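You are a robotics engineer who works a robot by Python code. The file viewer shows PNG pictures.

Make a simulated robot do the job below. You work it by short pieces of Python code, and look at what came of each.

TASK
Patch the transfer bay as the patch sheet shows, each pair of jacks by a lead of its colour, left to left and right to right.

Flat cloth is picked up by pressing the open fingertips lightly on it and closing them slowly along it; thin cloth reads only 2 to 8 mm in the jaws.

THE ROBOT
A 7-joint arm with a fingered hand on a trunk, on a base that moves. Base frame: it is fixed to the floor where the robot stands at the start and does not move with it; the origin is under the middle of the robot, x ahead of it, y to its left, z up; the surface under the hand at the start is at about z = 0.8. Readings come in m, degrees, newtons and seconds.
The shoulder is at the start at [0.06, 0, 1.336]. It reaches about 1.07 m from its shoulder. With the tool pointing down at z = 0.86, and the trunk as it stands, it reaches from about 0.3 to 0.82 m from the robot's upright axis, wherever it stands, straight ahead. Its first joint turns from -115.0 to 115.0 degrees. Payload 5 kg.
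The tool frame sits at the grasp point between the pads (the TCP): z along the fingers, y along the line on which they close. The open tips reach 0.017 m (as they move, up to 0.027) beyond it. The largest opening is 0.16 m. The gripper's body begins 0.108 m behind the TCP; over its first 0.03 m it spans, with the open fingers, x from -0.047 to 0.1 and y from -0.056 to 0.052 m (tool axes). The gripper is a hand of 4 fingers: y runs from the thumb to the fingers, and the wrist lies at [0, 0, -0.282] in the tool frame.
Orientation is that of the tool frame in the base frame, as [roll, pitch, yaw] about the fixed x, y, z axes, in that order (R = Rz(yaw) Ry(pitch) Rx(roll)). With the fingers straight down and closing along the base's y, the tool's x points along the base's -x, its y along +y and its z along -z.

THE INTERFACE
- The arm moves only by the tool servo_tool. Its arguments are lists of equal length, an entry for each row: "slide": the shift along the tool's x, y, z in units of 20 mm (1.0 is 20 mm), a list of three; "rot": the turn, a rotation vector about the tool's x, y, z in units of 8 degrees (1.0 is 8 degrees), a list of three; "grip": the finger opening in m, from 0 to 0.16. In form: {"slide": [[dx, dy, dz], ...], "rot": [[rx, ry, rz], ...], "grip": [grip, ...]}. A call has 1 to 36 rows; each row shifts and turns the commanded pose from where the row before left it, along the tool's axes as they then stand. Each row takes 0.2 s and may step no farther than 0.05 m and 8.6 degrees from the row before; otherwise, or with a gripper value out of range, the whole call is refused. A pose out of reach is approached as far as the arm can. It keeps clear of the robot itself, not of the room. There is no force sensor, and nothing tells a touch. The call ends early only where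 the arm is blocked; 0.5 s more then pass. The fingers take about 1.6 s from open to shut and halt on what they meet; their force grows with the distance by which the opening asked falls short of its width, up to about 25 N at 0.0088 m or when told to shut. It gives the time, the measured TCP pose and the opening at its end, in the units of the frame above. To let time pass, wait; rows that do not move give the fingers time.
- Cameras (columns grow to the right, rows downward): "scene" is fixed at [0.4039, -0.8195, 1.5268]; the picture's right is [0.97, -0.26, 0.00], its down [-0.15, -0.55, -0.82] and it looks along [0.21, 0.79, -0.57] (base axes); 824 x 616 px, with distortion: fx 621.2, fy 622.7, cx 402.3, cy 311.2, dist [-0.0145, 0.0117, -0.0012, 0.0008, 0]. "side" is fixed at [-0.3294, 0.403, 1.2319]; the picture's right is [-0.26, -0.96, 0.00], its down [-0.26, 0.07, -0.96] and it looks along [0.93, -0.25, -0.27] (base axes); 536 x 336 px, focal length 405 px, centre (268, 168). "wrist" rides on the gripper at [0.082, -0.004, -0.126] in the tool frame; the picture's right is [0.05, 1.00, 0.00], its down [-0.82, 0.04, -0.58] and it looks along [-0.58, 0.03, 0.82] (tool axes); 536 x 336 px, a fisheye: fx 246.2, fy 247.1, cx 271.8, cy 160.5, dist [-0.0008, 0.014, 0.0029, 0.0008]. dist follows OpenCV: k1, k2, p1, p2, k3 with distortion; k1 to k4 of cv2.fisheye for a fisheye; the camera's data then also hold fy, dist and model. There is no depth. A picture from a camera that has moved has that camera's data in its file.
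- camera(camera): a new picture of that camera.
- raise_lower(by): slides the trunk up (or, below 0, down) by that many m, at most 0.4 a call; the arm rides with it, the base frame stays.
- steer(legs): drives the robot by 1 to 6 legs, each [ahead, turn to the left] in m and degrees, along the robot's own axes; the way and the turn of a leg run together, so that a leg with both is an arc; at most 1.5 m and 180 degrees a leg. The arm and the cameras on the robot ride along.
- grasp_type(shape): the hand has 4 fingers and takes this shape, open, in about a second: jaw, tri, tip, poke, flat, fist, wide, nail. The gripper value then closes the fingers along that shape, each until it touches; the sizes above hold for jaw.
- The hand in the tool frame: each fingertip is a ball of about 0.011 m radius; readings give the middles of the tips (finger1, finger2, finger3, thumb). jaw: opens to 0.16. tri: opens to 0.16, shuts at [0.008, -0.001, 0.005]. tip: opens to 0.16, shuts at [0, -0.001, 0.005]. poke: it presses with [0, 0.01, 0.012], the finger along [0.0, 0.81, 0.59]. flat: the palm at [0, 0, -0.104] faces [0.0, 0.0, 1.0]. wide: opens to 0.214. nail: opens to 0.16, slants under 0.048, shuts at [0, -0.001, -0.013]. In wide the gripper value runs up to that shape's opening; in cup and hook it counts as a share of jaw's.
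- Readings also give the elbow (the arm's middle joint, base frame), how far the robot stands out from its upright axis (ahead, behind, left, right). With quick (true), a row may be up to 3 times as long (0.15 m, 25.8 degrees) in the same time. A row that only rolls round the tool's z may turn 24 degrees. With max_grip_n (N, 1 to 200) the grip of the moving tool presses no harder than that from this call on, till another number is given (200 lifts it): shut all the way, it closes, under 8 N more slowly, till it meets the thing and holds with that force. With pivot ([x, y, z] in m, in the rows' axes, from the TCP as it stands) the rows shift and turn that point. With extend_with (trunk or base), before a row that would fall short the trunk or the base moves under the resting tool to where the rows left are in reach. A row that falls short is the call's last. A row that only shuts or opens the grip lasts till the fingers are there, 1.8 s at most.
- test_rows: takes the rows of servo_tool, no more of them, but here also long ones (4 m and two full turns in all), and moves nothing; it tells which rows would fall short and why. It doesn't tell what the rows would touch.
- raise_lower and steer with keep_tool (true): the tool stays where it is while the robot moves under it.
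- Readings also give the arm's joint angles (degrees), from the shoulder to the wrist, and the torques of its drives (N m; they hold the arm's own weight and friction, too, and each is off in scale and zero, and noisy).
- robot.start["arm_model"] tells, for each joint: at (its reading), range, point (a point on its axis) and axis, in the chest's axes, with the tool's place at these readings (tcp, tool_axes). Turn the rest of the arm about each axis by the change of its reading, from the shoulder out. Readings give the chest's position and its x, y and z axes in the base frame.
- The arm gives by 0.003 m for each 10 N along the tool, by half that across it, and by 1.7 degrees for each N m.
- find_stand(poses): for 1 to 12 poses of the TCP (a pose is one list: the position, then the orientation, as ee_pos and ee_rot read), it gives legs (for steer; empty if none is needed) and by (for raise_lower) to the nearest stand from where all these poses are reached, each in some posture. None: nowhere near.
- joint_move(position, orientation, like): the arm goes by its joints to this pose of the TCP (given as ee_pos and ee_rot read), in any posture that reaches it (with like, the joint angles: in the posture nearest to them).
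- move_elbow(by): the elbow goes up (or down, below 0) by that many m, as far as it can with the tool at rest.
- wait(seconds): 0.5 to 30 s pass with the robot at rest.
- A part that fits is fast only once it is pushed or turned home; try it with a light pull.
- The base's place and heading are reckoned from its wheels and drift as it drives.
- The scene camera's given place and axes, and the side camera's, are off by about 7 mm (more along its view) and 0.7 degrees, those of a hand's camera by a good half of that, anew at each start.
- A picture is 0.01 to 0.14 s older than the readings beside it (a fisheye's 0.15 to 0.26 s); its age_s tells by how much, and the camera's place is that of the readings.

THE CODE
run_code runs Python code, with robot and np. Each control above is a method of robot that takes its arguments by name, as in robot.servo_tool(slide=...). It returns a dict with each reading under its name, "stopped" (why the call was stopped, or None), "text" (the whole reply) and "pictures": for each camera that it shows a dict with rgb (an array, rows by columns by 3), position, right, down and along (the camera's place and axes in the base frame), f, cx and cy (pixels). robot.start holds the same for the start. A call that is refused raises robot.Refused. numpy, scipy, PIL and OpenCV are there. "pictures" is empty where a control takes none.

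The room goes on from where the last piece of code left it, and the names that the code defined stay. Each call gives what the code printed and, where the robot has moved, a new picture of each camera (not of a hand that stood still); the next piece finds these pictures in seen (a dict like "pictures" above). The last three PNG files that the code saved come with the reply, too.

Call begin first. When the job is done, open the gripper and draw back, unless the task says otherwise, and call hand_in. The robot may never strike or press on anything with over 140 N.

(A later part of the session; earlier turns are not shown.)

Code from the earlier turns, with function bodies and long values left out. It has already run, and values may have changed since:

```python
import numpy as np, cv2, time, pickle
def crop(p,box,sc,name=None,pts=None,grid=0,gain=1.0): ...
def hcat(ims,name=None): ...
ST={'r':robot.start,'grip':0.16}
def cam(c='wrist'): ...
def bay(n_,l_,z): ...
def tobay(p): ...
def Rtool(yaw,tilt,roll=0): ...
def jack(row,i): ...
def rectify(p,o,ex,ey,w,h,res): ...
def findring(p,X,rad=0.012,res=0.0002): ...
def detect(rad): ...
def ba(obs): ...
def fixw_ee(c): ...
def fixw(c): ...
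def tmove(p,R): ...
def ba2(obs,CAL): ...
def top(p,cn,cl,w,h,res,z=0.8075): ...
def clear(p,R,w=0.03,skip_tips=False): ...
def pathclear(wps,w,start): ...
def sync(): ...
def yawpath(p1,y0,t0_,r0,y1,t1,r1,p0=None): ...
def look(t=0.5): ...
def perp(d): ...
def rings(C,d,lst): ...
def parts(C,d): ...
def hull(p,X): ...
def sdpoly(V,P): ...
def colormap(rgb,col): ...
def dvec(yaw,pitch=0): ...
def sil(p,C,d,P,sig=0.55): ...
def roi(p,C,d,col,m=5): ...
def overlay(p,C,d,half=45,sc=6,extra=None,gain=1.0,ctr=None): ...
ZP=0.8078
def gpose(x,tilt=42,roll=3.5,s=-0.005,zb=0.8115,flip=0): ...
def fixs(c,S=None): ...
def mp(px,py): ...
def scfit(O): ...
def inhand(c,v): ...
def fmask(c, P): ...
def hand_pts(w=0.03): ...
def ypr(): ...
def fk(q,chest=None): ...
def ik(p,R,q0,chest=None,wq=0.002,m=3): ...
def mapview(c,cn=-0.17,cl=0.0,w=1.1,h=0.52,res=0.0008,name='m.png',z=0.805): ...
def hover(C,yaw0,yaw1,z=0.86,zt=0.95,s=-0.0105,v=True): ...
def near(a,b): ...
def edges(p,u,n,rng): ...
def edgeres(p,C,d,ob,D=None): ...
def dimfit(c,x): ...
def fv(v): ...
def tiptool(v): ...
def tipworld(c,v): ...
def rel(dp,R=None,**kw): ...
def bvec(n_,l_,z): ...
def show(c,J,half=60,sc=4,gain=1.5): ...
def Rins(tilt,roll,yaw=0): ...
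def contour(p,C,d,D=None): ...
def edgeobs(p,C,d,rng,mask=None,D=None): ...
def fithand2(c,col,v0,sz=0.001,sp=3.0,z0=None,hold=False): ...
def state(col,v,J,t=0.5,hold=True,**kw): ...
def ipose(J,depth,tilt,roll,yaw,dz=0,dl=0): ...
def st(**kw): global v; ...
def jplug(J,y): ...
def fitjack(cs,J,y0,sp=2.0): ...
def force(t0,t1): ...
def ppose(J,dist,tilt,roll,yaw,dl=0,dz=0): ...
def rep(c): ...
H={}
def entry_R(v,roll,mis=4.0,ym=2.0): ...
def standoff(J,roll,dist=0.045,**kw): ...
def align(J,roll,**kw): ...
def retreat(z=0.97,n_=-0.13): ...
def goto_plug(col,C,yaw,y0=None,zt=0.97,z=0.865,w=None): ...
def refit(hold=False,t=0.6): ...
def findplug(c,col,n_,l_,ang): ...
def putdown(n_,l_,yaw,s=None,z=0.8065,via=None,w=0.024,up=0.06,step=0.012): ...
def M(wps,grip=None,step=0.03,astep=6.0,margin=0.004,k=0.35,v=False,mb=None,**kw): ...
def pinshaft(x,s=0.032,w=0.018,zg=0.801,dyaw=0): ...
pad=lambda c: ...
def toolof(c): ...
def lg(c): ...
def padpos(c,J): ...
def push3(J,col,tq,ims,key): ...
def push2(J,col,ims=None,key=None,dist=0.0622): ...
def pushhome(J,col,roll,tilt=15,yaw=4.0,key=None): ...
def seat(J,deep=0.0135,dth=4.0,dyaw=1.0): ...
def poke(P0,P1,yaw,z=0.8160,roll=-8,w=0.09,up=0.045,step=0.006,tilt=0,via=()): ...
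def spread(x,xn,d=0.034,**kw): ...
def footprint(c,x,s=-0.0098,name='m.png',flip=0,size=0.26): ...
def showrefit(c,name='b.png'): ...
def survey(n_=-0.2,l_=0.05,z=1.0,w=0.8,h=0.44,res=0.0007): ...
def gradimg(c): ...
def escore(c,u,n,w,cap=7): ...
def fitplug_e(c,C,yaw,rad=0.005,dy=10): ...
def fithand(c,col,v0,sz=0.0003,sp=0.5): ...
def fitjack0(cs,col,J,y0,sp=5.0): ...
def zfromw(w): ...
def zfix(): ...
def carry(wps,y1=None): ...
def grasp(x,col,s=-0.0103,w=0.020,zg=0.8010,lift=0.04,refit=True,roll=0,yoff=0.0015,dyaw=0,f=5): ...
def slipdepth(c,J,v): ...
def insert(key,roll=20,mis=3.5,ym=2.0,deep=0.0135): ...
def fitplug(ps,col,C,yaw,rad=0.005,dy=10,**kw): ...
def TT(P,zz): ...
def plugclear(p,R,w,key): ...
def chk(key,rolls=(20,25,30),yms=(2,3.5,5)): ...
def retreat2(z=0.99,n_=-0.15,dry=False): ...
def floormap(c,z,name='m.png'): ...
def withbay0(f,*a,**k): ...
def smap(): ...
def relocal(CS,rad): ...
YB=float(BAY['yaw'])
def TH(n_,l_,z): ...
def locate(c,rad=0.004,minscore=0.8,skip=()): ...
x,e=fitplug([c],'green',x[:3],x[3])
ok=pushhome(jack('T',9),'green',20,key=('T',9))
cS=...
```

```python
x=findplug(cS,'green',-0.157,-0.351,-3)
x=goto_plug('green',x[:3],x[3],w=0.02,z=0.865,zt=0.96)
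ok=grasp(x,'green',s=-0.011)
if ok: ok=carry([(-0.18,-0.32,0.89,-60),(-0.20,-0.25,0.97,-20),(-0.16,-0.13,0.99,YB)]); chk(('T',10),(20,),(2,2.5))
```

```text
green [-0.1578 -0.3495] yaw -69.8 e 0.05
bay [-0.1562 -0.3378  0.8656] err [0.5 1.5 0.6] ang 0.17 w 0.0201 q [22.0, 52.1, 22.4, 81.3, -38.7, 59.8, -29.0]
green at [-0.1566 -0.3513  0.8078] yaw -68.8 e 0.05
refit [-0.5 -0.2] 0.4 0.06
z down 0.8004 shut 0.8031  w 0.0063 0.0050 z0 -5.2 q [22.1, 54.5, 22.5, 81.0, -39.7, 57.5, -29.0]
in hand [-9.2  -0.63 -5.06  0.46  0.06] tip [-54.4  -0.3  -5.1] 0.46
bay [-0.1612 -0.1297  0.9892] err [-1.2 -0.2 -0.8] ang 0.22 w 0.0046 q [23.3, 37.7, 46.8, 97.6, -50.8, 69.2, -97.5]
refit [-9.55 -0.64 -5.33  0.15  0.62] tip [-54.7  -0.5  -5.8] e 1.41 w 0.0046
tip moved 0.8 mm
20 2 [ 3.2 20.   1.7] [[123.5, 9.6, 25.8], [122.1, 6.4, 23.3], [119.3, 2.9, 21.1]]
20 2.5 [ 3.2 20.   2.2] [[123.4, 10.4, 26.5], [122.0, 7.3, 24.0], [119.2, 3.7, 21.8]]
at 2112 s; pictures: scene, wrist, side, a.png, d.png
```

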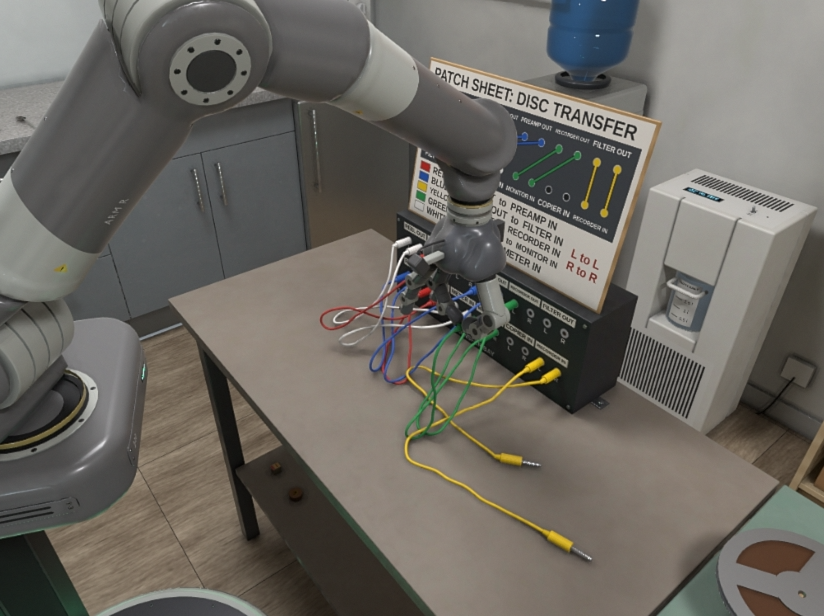

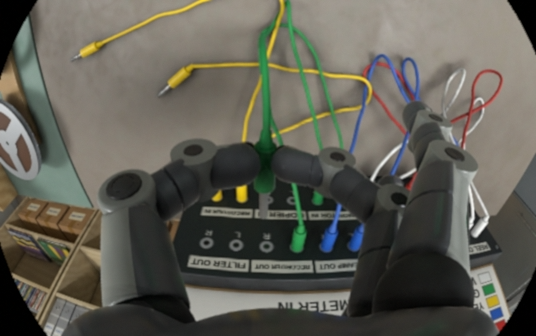

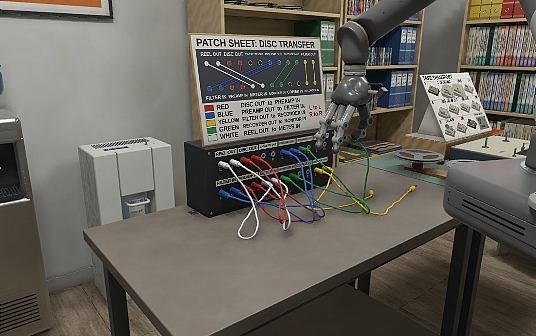

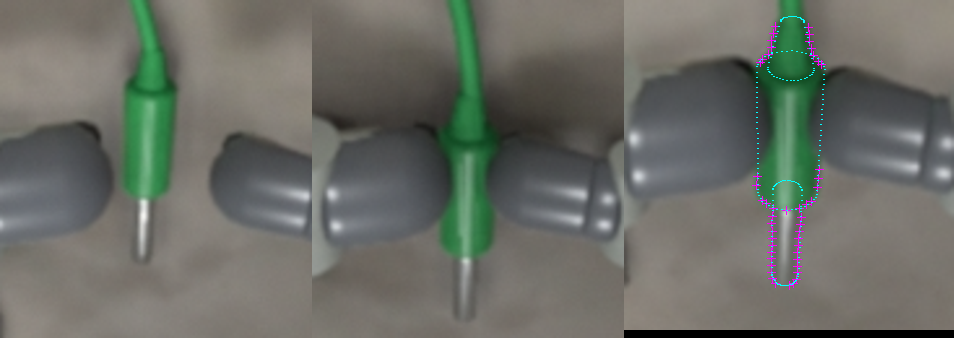

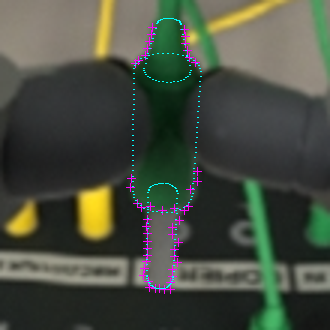

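```python
ok=insert(('T',10),roll=20,ym=2.4)
```

```text
bay [-0.0986 -0.1229  0.9396] err [-0.1  1.8 -1.2] ang 0.38 w 0.0046 q [27.9, 55.0, 51.1, 84.2, -42.1, 68.5, -112.0]
tip [[-15.9, 0.8, 0.8], [-8.5, -0.4, -0.3], [-4.6, 0.1, 1.2], [0.3, -1.0, 0.0], [-0.5, 0.5, 0.3], [3.3, 0.5, -0.1]] [6.1 0.4 0.7] v [-9.61 -0.52 -5.2   0.26  0.34] rings 2
entered: F [-0.3 -0.2  0.6] slip 0.0 depth 6.2
seat: F [ 3.8 -0.3 -0.8] slip 0.5 depth 8.3 off [ 0.3 -0.8 -3.3] clear 6.0
seat: F [ 5.4  1.3 -1.3] slip 5.0 depth 8.4 off [ 0.5 -1.3 -2.5] clear 2.8
SEATED
at 2129 s; pictures: scene, wrist, side, b.png
```

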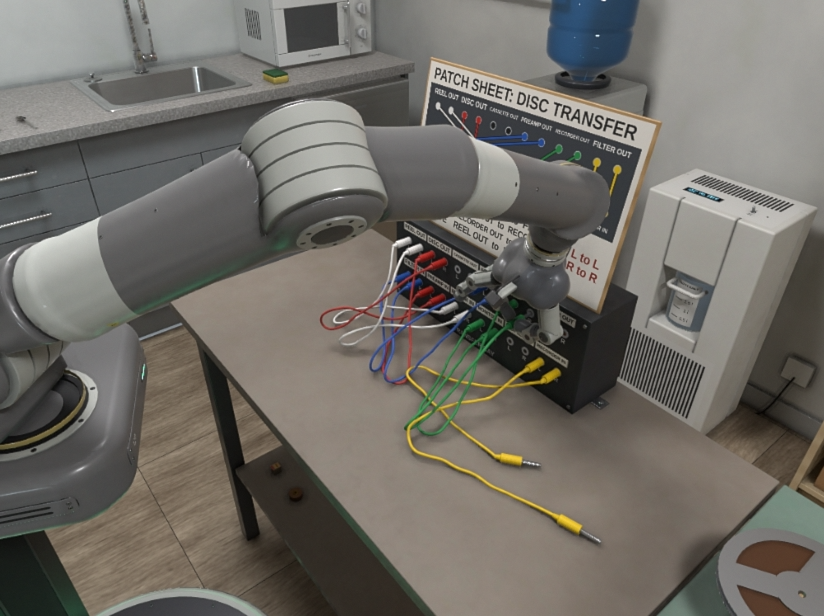

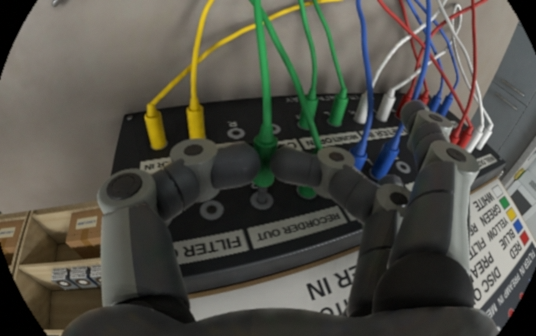

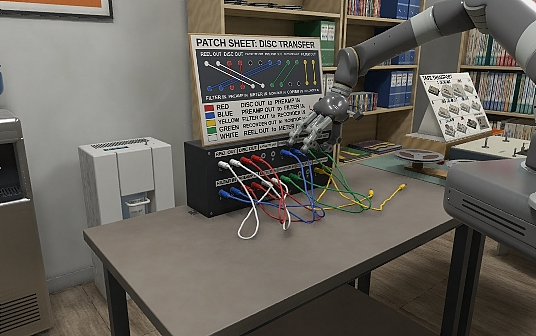

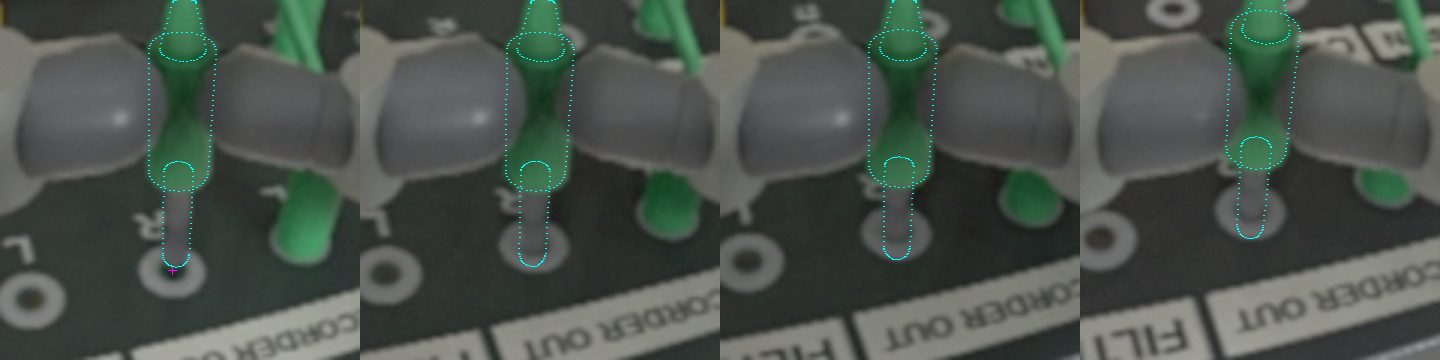

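```python
ok=pushhome(jack('T',10),'green',20,key=('T',10)); print(ok)
if ok:
    retreat(z=1.02); cS=survey(-0.22,-0.24,z=1.02); mapview(cS,-0.18,-0.22,0.56,0.40,0.00045)
```

```text
released: depth 7.3 yaw 1.1 e 0.25
start: pad [-54.6  -0.2   0.4] F [2.2 0.3 1.2] w 0.0008
push (pad,F,w) [(-50.6, 10.7, 0.0013), (-40.5, 10.8, 0.0018), (-39.9, 16.5, 0.002), (-39.4, 20.9, 0.002)] lat [-0.2 -1.1]
final depth 28.8 e 0.25
True
at 2161 s; pictures: scene, wrist, side, c.png, m.png
```

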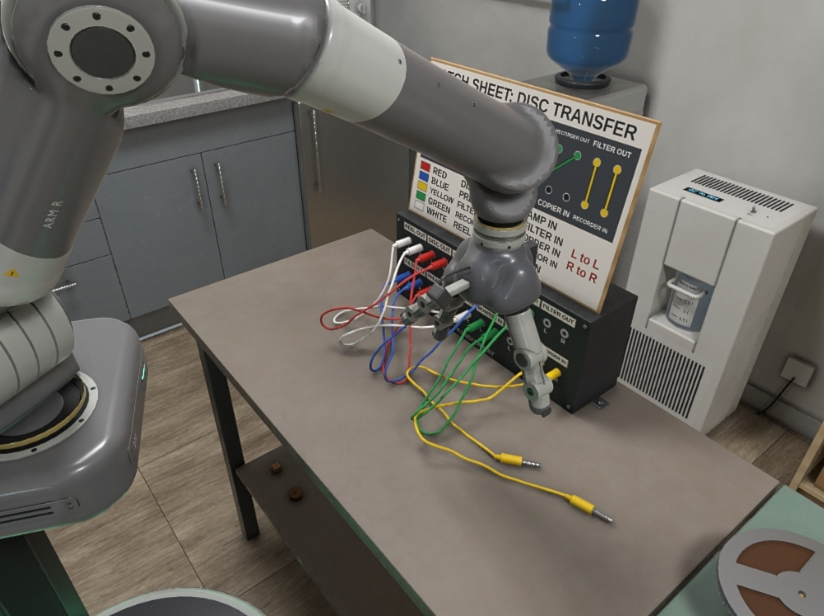

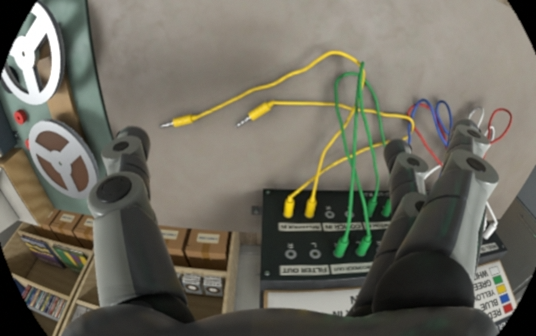

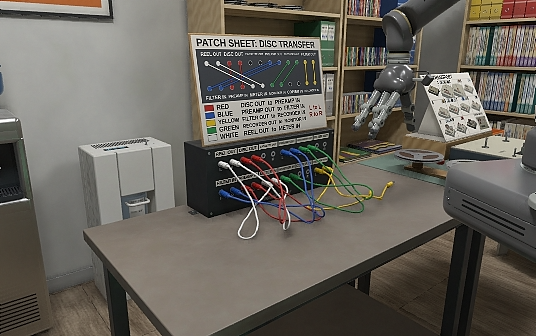

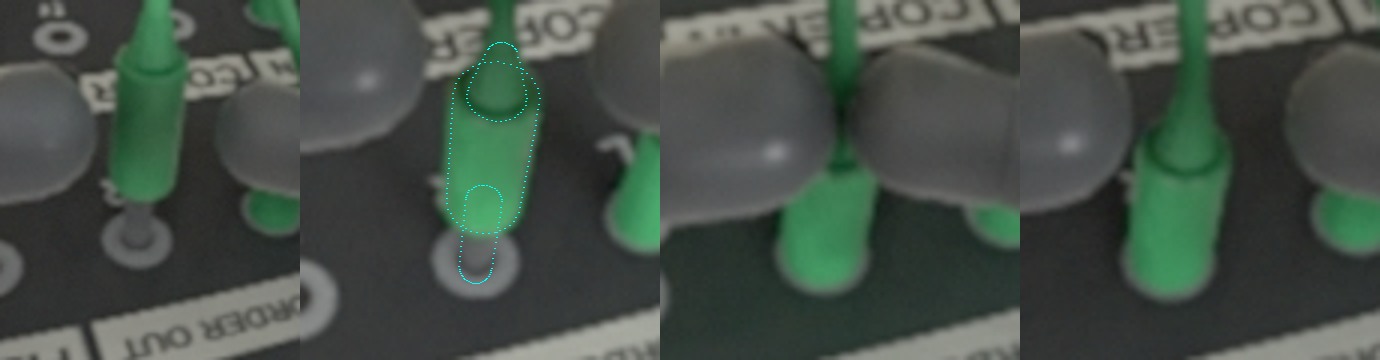

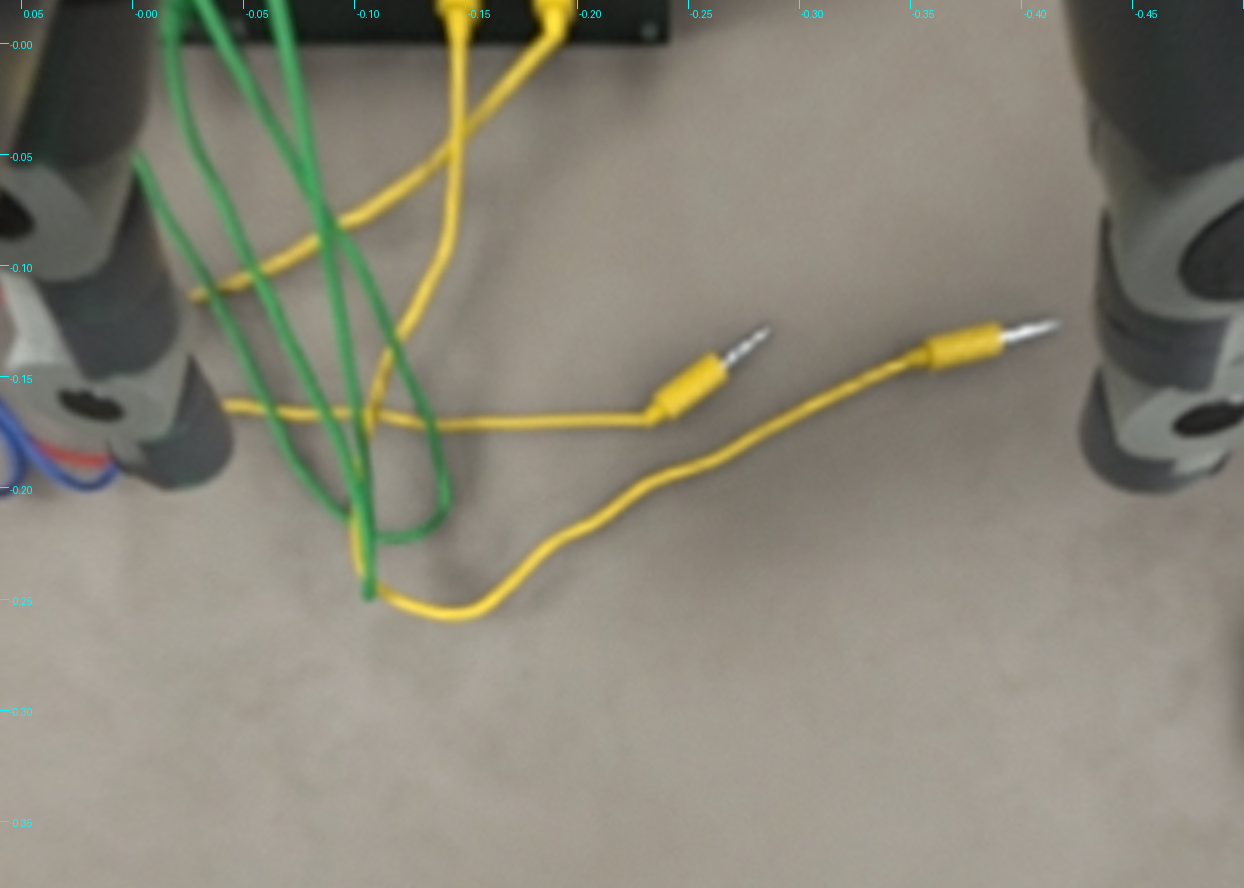

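```python
x=findplug(cS,'yellow',-0.136,-0.376,12)
x=goto_plug('yellow',x[:3],x[3],w=0.02,z=0.865,zt=0.96)
ok=grasp(x,'yellow',s=-0.0115)
if ok: ok=carry([(-0.17,-0.34,0.89,-45),(-0.19,-0.27,0.97,-10),(-0.16,-0.165,0.99,YB)]); chk(('T',11),(20,),(2,2.5))
hcat([crop(cam('scene'),(380,270,640,530),3),crop(cam('side'),(260,120,400,240),6)],'s.png')
```

```text
yellow [-0.1374 -0.371 ] yaw -53.1 e 0.00
bay [-0.1413 -0.3601  0.8661] err [-1.7  0.1  1.1] ang 0.14 w 0.02 q [23.8, 55.8, 25.7, 75.0, -43.3, 64.4, -47.2]
yellow at [-0.136  -0.3731  0.8078] yaw -52.0 e 0.04
refit [-0.2  0.5] -0.0 0.05
z down 0.8007 shut 0.8038  w 0.0058 0.0053 z0 -5.0 q [23.6, 58.7, 25.9, 73.7, -44.7, 63.1, -47.1]
in hand [-10.99  -0.93  -5.13  -0.12   0.2 ] tip [-56.2  -1.   -5.3] 0.57
bay [-0.1616 -0.1651  0.9891] err [-1.4 -0.7 -0.9] ang 0.32 w 0.004 q [26.2, 38.4, 46.5, 96.3, -50.8, 69.4, -101.3]
refit [-10.92  -0.51  -5.34  -0.18   0.38] tip [-56.1  -0.7  -5.6] e 1.10 w 0.0040
tip moved 0.5 mm
20 2 [ 3.2 20.   2.2] [[123.4, 11.9, 28.0], [121.9, 8.8, 25.6], [119.1, 5.2, 23.3]]
20 2.5 [ 3.2 20.   2.7] [[123.2, 12.7, 28.8], [121.8, 9.6, 26.3], [119.0, 6.0, 24.1]]
at 2183 s; pictures: scene, wrist, side, a.png, d.png, s.png
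```

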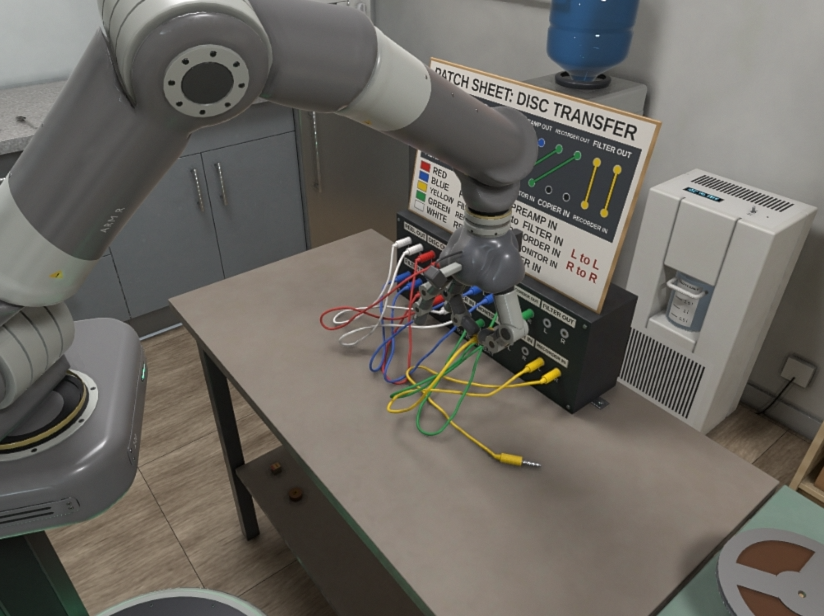

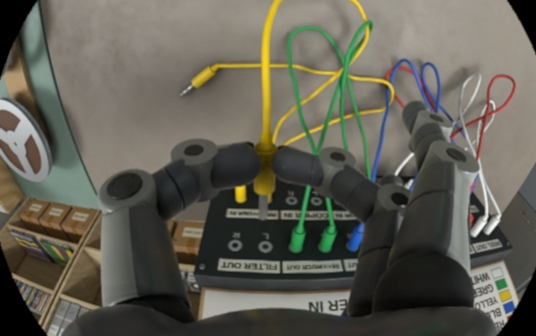

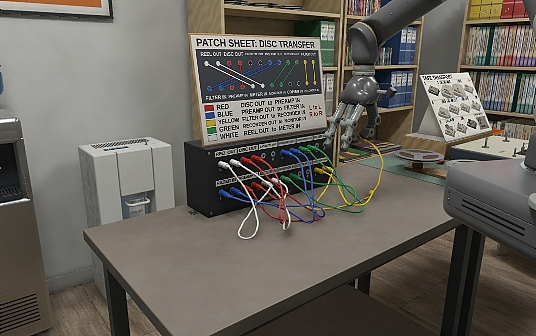

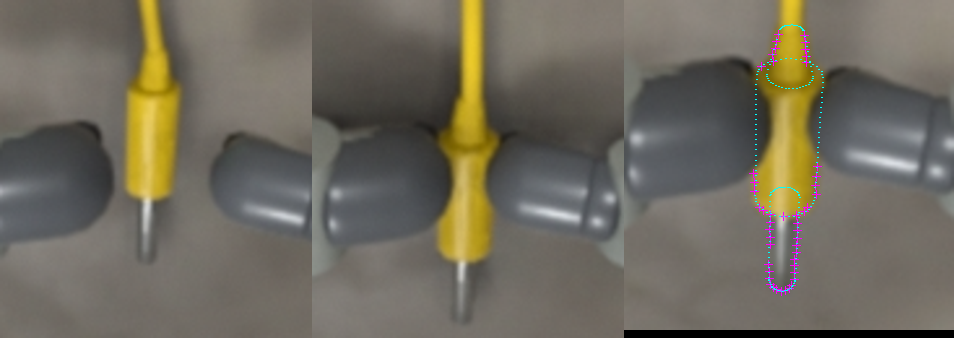

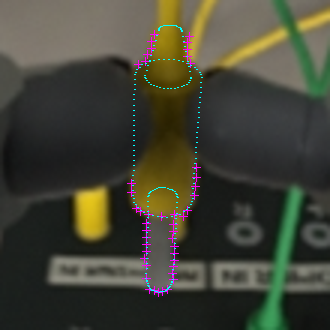

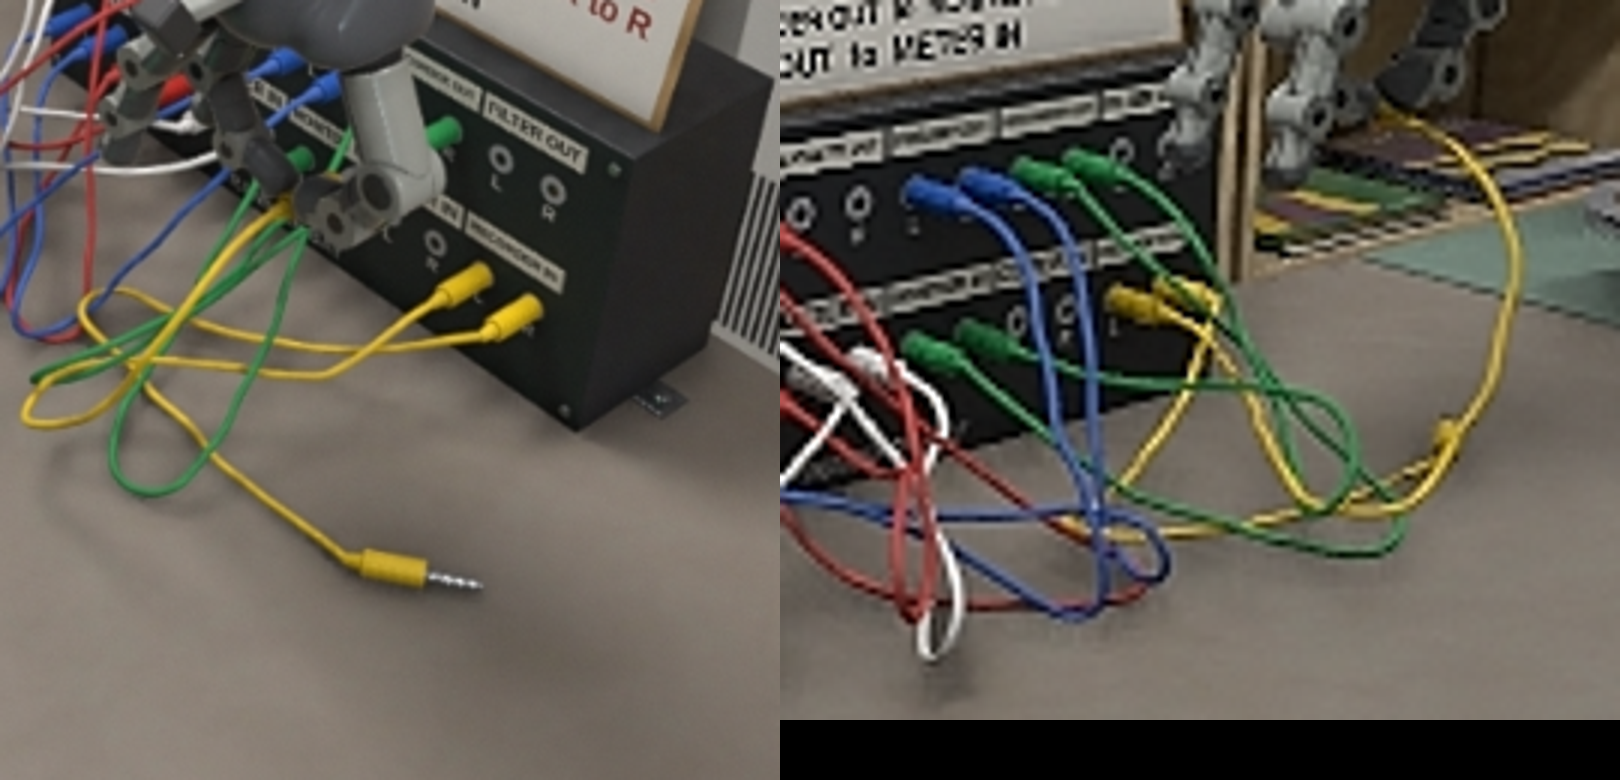

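```python
ok=insert(('T',11),roll=20,ym=2.0)
```

```text
bay [-0.0986 -0.1618  0.9416] err [ 2.6 -0.5  0.8] ang 0.36 w 0.004 q [29.6, 56.0, 50.3, 80.9, -42.6, 71.9, -116.9]
tip [[-14.9, -0.5, 0.1], [-8.9, 0.2, 0.2], [-4.8, 0.7, -0.0], [-1.0, -0.3, 0.2], [3.9, -0.2, -0.2]] [ 5.9 -0.2  0.5] v [-10.99  -0.59  -5.23  -0.05   0.28] rings 3
entered: F [ 0.2 -0.  -0.1] slip 0.5 depth 5.4
seat: F [3.  1.2 0.7] slip 0.7 depth 7.8 off [ 0.4 -1.  -3.3] clear 8.4
seat: F [5.  1.  0.5] slip 2.0 depth 8.6 off [ 0.1 -0.2 -1.9] clear 5.2
SEATED
at 2198 s; pictures: scene, wrist, side, b.png
```

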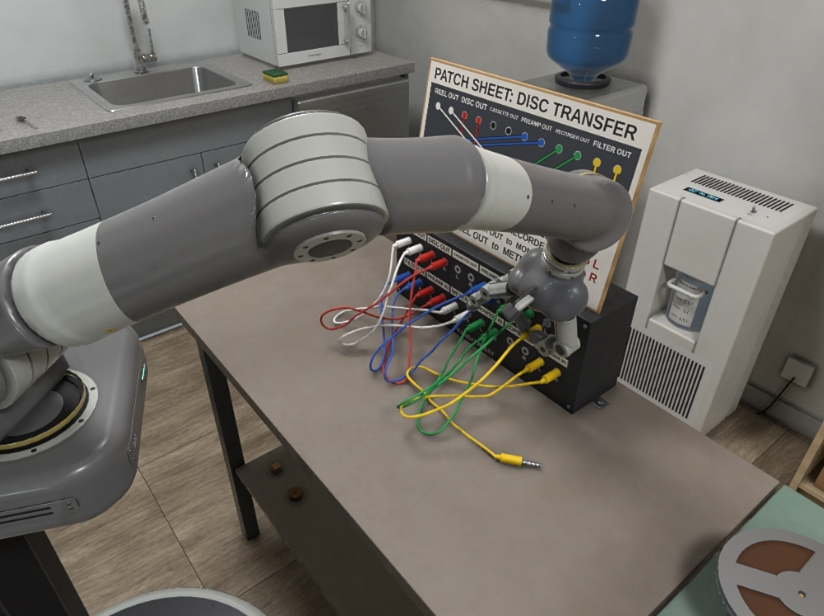

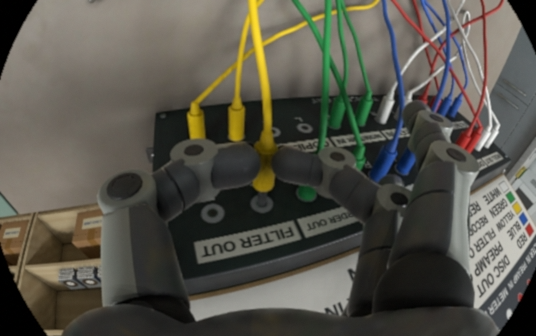

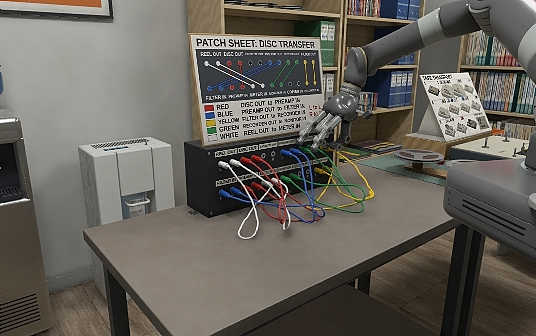

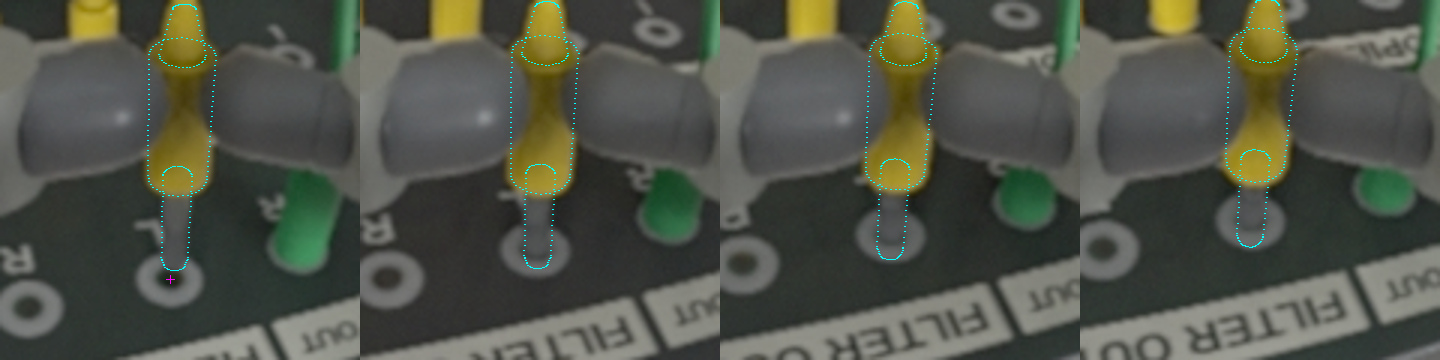

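```python
ok=pushhome(jack('T',11),'yellow',20,key=('T',11))
print(ok)
```

```text
released: depth 8.3 yaw 0.9 e 0.24
start: pad [-55.7   0.9   0.7] F [2.3 0.5 0.7] w 0.0008
push (pad,F,w) [(-50.6, 10.9, 0.0008), (-40.6, 7.8, 0.0008), (-39.5, 16.3, 0.0008), (-39.1, 21.4, 0.0013)] lat [-0.1 -0.3]
final depth 29.4 e 0.26
True
at 2219 s; pictures: scene, wrist, side, c.png
```

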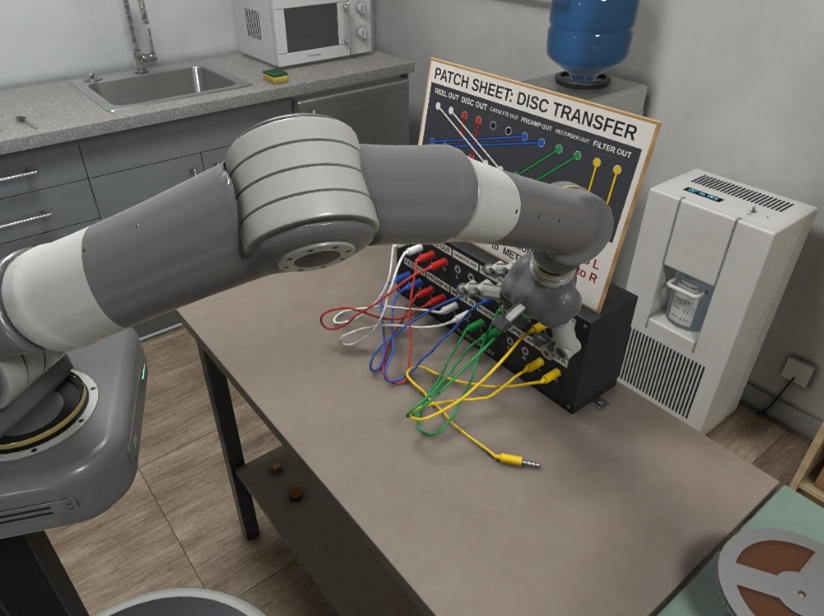

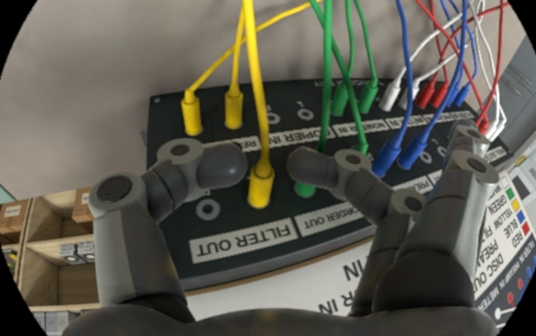

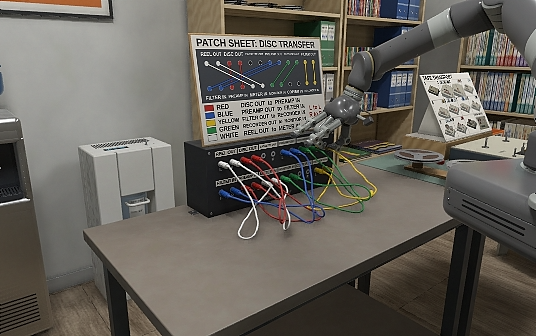

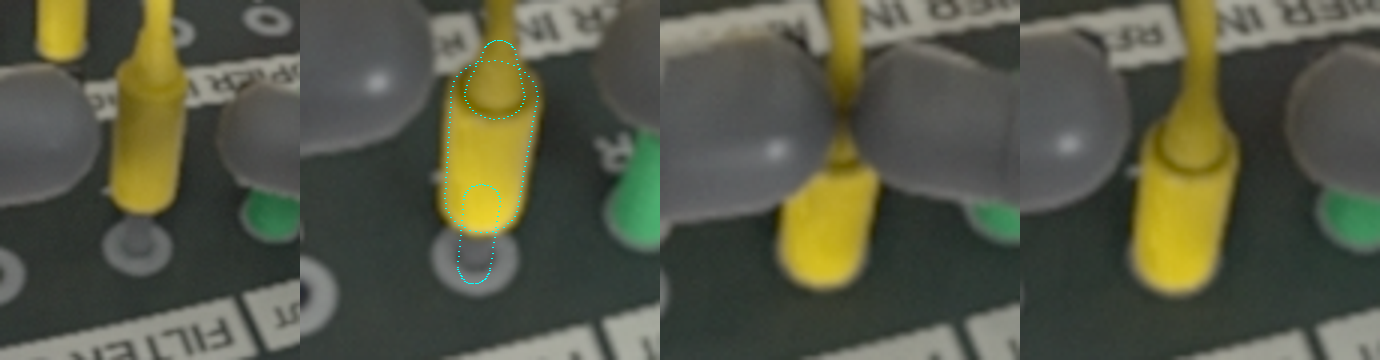

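```python
import inspect
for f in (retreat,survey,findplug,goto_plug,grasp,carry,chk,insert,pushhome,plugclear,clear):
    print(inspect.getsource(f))
retreat(z=1.02)
cS=survey(-0.22,-0.24,z=1.02); mapview(cS,-0.18,-0.22,0.56,0.40,0.00045)
```

```text
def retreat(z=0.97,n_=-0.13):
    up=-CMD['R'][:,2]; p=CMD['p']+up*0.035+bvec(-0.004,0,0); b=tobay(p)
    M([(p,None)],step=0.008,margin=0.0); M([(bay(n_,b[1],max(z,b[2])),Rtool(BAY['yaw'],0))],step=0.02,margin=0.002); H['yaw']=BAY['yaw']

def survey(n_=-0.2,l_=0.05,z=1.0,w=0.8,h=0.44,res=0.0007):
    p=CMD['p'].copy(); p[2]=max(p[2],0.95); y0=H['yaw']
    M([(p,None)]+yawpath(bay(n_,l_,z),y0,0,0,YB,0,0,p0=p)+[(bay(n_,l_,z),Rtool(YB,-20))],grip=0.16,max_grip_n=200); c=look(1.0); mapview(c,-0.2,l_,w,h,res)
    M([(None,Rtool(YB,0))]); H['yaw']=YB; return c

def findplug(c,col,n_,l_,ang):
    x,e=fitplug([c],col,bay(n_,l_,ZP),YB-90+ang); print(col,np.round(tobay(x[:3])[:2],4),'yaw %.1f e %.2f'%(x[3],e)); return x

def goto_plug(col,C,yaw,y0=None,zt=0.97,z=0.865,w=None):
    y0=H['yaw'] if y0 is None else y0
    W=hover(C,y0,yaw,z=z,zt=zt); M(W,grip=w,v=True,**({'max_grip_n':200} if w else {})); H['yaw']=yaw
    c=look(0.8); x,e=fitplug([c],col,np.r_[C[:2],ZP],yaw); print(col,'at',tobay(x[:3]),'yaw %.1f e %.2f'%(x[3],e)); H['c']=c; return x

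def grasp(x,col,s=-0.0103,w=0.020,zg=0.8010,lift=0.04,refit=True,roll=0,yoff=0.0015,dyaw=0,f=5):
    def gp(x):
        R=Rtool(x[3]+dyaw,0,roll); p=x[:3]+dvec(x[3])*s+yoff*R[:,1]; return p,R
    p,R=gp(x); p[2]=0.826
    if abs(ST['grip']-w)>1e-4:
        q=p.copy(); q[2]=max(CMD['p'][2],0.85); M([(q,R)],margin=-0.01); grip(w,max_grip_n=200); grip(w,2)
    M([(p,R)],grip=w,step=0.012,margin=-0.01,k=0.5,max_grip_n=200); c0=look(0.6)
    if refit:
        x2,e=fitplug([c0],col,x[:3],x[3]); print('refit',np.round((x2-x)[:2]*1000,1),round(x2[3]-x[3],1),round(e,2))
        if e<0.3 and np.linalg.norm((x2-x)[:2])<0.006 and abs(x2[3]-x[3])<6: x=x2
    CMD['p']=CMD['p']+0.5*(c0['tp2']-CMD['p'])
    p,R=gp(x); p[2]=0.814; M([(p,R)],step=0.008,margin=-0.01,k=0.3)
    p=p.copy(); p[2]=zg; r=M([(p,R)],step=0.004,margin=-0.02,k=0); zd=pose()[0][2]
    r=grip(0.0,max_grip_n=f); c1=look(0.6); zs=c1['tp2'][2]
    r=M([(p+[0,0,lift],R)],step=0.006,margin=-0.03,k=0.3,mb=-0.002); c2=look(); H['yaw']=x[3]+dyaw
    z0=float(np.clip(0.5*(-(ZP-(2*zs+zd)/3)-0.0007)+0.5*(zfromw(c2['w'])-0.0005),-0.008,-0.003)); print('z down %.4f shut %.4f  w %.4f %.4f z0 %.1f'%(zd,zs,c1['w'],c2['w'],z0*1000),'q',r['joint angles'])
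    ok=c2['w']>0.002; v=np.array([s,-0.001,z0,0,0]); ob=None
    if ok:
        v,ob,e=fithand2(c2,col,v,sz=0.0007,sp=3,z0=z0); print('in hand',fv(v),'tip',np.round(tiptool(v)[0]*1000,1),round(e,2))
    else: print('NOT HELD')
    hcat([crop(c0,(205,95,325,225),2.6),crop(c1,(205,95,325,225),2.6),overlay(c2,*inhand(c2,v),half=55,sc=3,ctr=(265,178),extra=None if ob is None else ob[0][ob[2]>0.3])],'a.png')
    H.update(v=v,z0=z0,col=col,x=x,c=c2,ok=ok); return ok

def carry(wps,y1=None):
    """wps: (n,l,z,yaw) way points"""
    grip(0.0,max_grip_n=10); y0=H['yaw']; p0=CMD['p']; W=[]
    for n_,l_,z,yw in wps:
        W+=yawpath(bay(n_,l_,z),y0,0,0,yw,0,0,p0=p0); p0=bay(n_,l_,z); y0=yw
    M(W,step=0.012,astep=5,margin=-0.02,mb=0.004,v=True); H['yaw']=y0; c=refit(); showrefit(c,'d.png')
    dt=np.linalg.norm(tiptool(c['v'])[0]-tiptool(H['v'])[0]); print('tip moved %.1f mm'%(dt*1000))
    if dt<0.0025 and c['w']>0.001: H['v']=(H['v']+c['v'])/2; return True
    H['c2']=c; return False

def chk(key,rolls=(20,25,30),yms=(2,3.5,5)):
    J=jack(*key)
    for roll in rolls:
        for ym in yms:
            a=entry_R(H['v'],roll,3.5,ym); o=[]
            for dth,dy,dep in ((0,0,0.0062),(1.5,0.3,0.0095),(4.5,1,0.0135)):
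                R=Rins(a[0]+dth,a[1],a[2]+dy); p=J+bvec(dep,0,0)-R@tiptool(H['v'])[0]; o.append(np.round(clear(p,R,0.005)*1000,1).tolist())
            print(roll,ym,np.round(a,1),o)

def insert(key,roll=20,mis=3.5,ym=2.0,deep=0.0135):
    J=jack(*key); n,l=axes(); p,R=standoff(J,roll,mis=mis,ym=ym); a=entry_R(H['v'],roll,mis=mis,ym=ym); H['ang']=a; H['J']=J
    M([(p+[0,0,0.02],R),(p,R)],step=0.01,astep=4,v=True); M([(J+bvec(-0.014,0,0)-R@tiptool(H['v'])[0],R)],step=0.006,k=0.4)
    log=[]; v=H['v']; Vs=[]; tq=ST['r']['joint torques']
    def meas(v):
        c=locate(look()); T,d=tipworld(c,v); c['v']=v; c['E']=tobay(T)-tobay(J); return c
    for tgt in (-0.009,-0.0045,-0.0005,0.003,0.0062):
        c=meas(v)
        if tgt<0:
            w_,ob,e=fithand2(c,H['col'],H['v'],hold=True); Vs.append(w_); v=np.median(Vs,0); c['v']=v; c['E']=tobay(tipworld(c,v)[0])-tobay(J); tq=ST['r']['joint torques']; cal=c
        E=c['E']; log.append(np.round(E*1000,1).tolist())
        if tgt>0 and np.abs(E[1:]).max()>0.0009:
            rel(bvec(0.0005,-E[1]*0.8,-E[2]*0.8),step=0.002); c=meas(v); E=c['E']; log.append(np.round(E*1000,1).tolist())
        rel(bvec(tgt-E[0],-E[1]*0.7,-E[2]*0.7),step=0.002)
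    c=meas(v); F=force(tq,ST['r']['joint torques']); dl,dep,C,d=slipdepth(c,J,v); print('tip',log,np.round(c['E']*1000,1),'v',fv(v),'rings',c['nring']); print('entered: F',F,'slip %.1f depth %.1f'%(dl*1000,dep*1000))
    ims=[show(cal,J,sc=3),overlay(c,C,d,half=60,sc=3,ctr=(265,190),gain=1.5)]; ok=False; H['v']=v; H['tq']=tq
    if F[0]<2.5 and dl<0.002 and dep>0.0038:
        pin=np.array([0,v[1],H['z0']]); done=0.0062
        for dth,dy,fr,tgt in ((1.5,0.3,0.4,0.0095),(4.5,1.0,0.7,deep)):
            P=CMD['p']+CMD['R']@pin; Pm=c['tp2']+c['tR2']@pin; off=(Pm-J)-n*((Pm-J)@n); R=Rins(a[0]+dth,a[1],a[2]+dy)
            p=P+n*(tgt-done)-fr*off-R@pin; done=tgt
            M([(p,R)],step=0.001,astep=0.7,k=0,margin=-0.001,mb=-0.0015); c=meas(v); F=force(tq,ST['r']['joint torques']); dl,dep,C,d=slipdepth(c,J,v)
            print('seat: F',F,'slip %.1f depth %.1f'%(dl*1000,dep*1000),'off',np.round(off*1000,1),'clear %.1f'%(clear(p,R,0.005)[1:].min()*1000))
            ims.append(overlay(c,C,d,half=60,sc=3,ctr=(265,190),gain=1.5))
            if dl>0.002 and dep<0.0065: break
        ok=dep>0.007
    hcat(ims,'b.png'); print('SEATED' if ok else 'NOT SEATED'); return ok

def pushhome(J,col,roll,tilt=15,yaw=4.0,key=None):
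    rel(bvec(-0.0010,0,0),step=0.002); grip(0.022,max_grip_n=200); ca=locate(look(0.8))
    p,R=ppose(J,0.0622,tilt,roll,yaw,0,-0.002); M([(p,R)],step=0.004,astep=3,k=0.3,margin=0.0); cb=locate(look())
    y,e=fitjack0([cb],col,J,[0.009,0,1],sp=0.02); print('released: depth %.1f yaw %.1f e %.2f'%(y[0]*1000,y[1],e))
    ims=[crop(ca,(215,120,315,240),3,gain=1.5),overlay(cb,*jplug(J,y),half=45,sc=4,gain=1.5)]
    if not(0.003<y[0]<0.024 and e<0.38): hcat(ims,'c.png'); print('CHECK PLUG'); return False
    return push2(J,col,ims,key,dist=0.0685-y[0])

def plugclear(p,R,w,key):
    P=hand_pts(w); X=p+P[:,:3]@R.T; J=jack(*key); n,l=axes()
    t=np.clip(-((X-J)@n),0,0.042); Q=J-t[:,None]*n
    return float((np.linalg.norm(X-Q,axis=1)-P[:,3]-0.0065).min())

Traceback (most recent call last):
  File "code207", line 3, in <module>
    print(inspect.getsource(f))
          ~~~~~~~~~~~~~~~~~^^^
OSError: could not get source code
at 2219 s; pictures: none, as the robot has not moved
```

```python
retreat(z=1.02)
cS=survey(-0.22,-0.24,z=1.02); mapview(cS,-0.18,-0.22,0.56,0.40,0.00045)
```

```text
at 2229 s; pictures: scene, wrist, side, m.png
```

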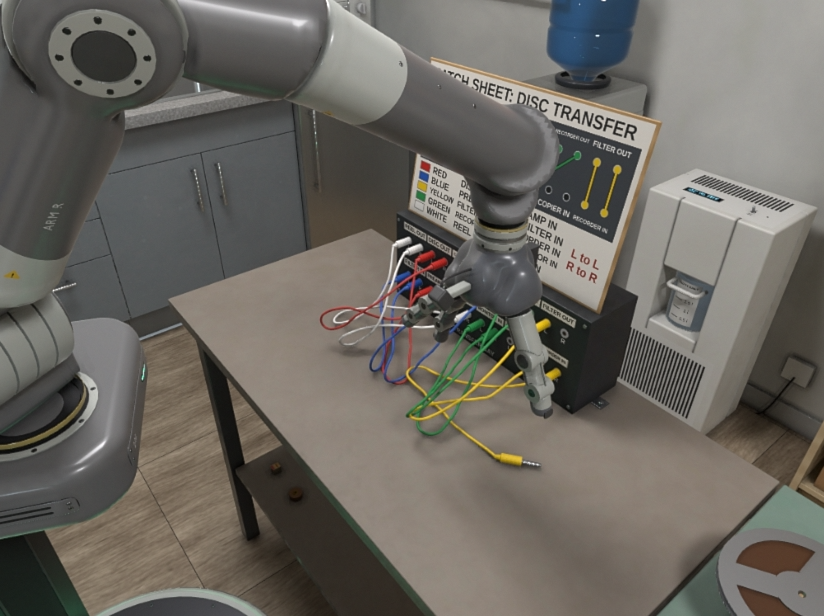

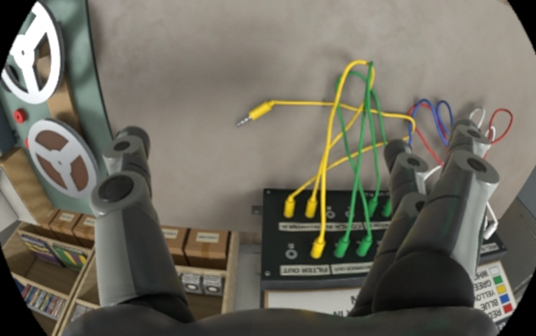

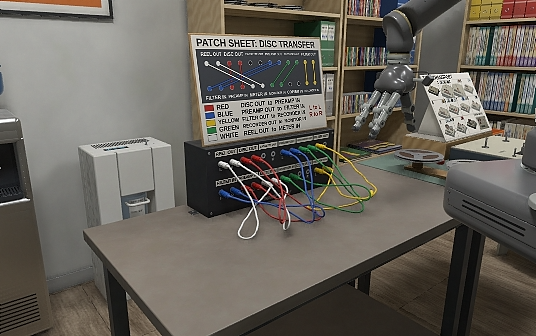

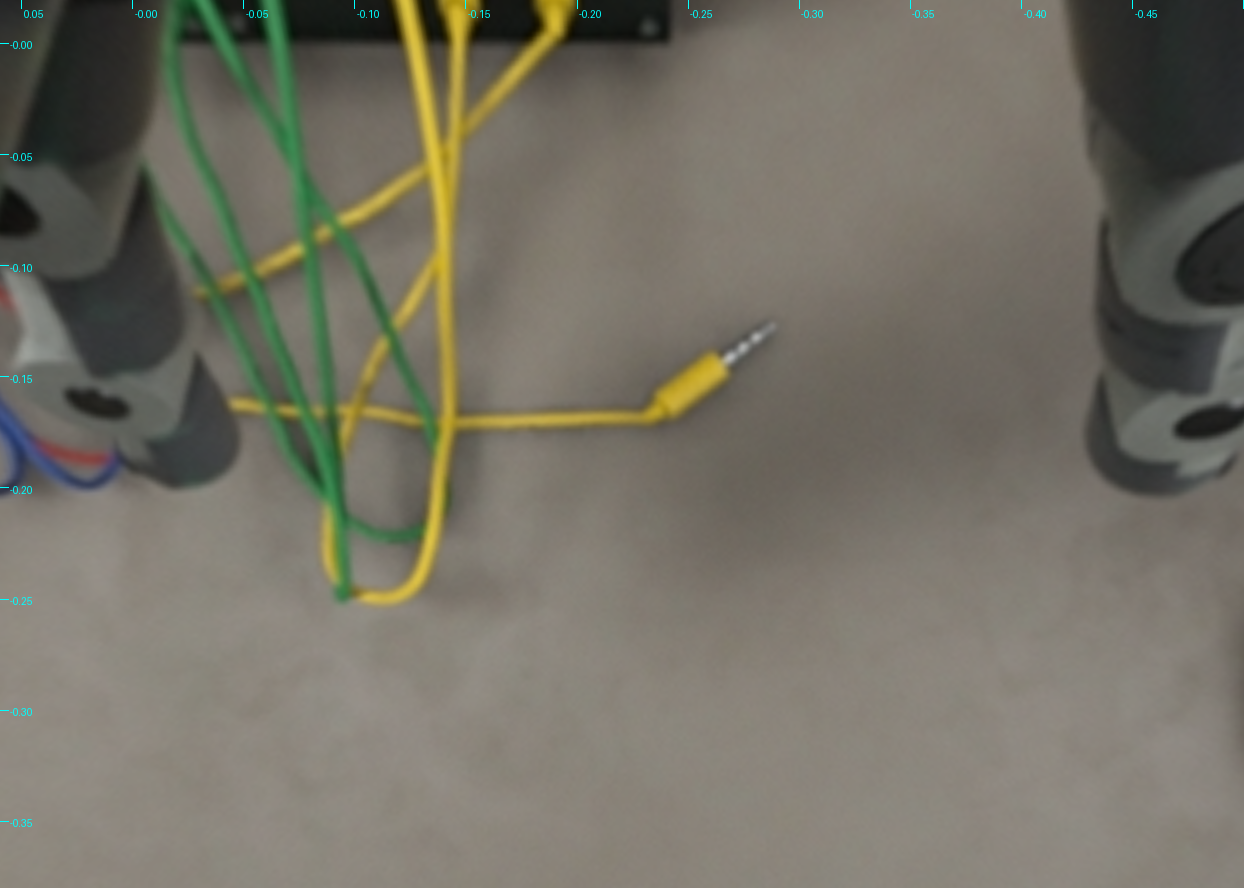

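```python
x=findplug(cS,'yellow',-0.154,-0.252,36)
print('ang',x[3]-YB+90, 'T12',tobay(jack('T',12)),'B12',tobay(jack('B',12)))
for dy in (-15,-10,0,10,15):
    R=Rtool(x[3]+dy,0,0); p=x[:3]+dvec(x[3])*-0.0115; p[2]=0.801
    o=[]
    for z in (0.801,0.83,0.865,0.9):
        p[2]=z
        o.append([round(min(plugclear(p,R,0.02,k) for k in (('B',11),('B',12),('T',11),('T',10)))*1000),np.round(clear(p,R,0.02)*1000).tolist()])
    print(dy,o)
R=Rtool(x[3],0,0); p=x[:3]+dvec(x[3])*-0.0115; p[2]=0.801
P=hand_pts(0.02); X=p+P[:,:3]@R.T
Bp=np.array([tobay(q) for q in X]); i=np.argsort(-Bp[:,0])[:8]; print(np.round(Bp[i],3))
i=np.argsort(-Bp[:,1])[:8]; print(np.round(Bp[i],3))
print({k:v for k,v in ST['r'].items() if 'finger' in k or 'thumb' in k})
```

```text
yellow [-0.1541 -0.2516] yaw -30.4 e 0.03
ang 36.04394898331091 T12 [ 0.     -0.198   0.9463] B12 [ 0.     -0.198   0.8663]
-15 [[34, [1.0, 23.0, 125.0]], [10, [30.0, 23.0, 120.0]], [3, [65.0, 23.0, 101.0]], [19, [100.0, 23.0, 78.0]]]
-10 [[29, [1.0, 25.0, 125.0]], [10, [30.0, 25.0, 121.0]], [4, [65.0, 25.0, 101.0]], [21, [100.0, 25.0, 79.0]]]
0 [[24, [1.0, 32.0, 126.0]], [2, [30.0, 32.0, 122.0]], [-4, [65.0, 32.0, 104.0]], [28, [100.0, 32.0, 83.0]]]
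10 [[25, [1.0, 42.0, 128.0]], [10, [30.0, 42.0, 123.0]], [3, [65.0, 42.0, 108.0]], [19, [100.0, 42.0, 90.0]]]
15 [[28, [1.0, 49.0, 128.0]], [11, [30.0, 49.0, 124.0]], [4, [65.0, 49.0, 111.0]], [19, [100.0, 49.0, 94.0]]]
[[-0.043 -0.194  0.815]
 [-0.058 -0.205  0.829]
 [-0.078 -0.145  0.815]
 [-0.078 -0.219  0.856]
 [-0.094 -0.156  0.829]
 [-0.108 -0.204  0.851]
 [-0.111 -0.243  0.901]
 [-0.114 -0.171  0.856]]
[[-0.078 -0.145  0.815]
 [-0.094 -0.156  0.829]
 [-0.214 -0.17   0.936]
 [-0.114 -0.171  0.856]
 [-0.043 -0.194  0.815]
 [-0.146 -0.194  0.901]
 [-0.108 -0.204  0.851]
 [-0.058 -0.205  0.829]]
{'fingertips': [[0.0295, 0.1245, -0.0152], [-0.0009, 0.0908, 0.0059], [-0.0301, 0.1248, -0.0154], [-0.0002, -0.0922, 0.0039]]}
at 2229 s; pictures: none, as the robot has not moved
```

```python
OFF=bvec(-0.030,-0.038,0)
Rg=Rtool(x[3],0,0); pg=x[:3]+dvec(x[3])*-0.0115+0.0015*Rg[:,1]
for z in (0.82,0.84,0.865,0.9,0.93,0.96):
    q=pg+OFF; q[2]=z
    print(z,round(min(plugclear(q,Rg,0.02,k) for k in (('B',11),('B',12),('T',11),('T',10)))*1000),np.round(clear(q,Rg,0.02)*1000))
W=hover(pg+OFF,H['yaw'],x[3],z=0.865,zt=1.0); print([np.round(tobay(w[0]),3).tolist() for w in W])
M(W,grip=0.02,v=True,max_grip_n=200); H['yaw']=x[3]
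c=look(0.8); x,e=fitplug([c],'yellow',np.r_[x[:2],ZP],x[3]); print(tobay(x[:3]),x[3],e); H['c']=c
```

```text
0.82 37 [ 20.  61. 154.]
0.84 28 [ 40.  61. 143.]
0.865 28 [ 65.  61. 128.]
0.9 48 [100.  61. 103.]
0.93 51 [130.  61.  86.]
0.96 56 [160.  61.  77.]
[[-0.22, -0.24, 1.02], [-0.208, -0.255, 1.01], [-0.196, -0.271, 1.0], [-0.196, -0.271, 0.865]]
bay [-0.1957 -0.2676  0.8659] err [-1.3  3.1  0.9] ang 0.27 w 0.0205 q [26.5, 46.3, 31.1, 97.2, -45.3, 53.1, -53.8]
[-0.1539 -0.2509  0.8078] -29.88519642467706 -3.3306690738754696e-16
at 2237 s; pictures: scene, wrist, side
```

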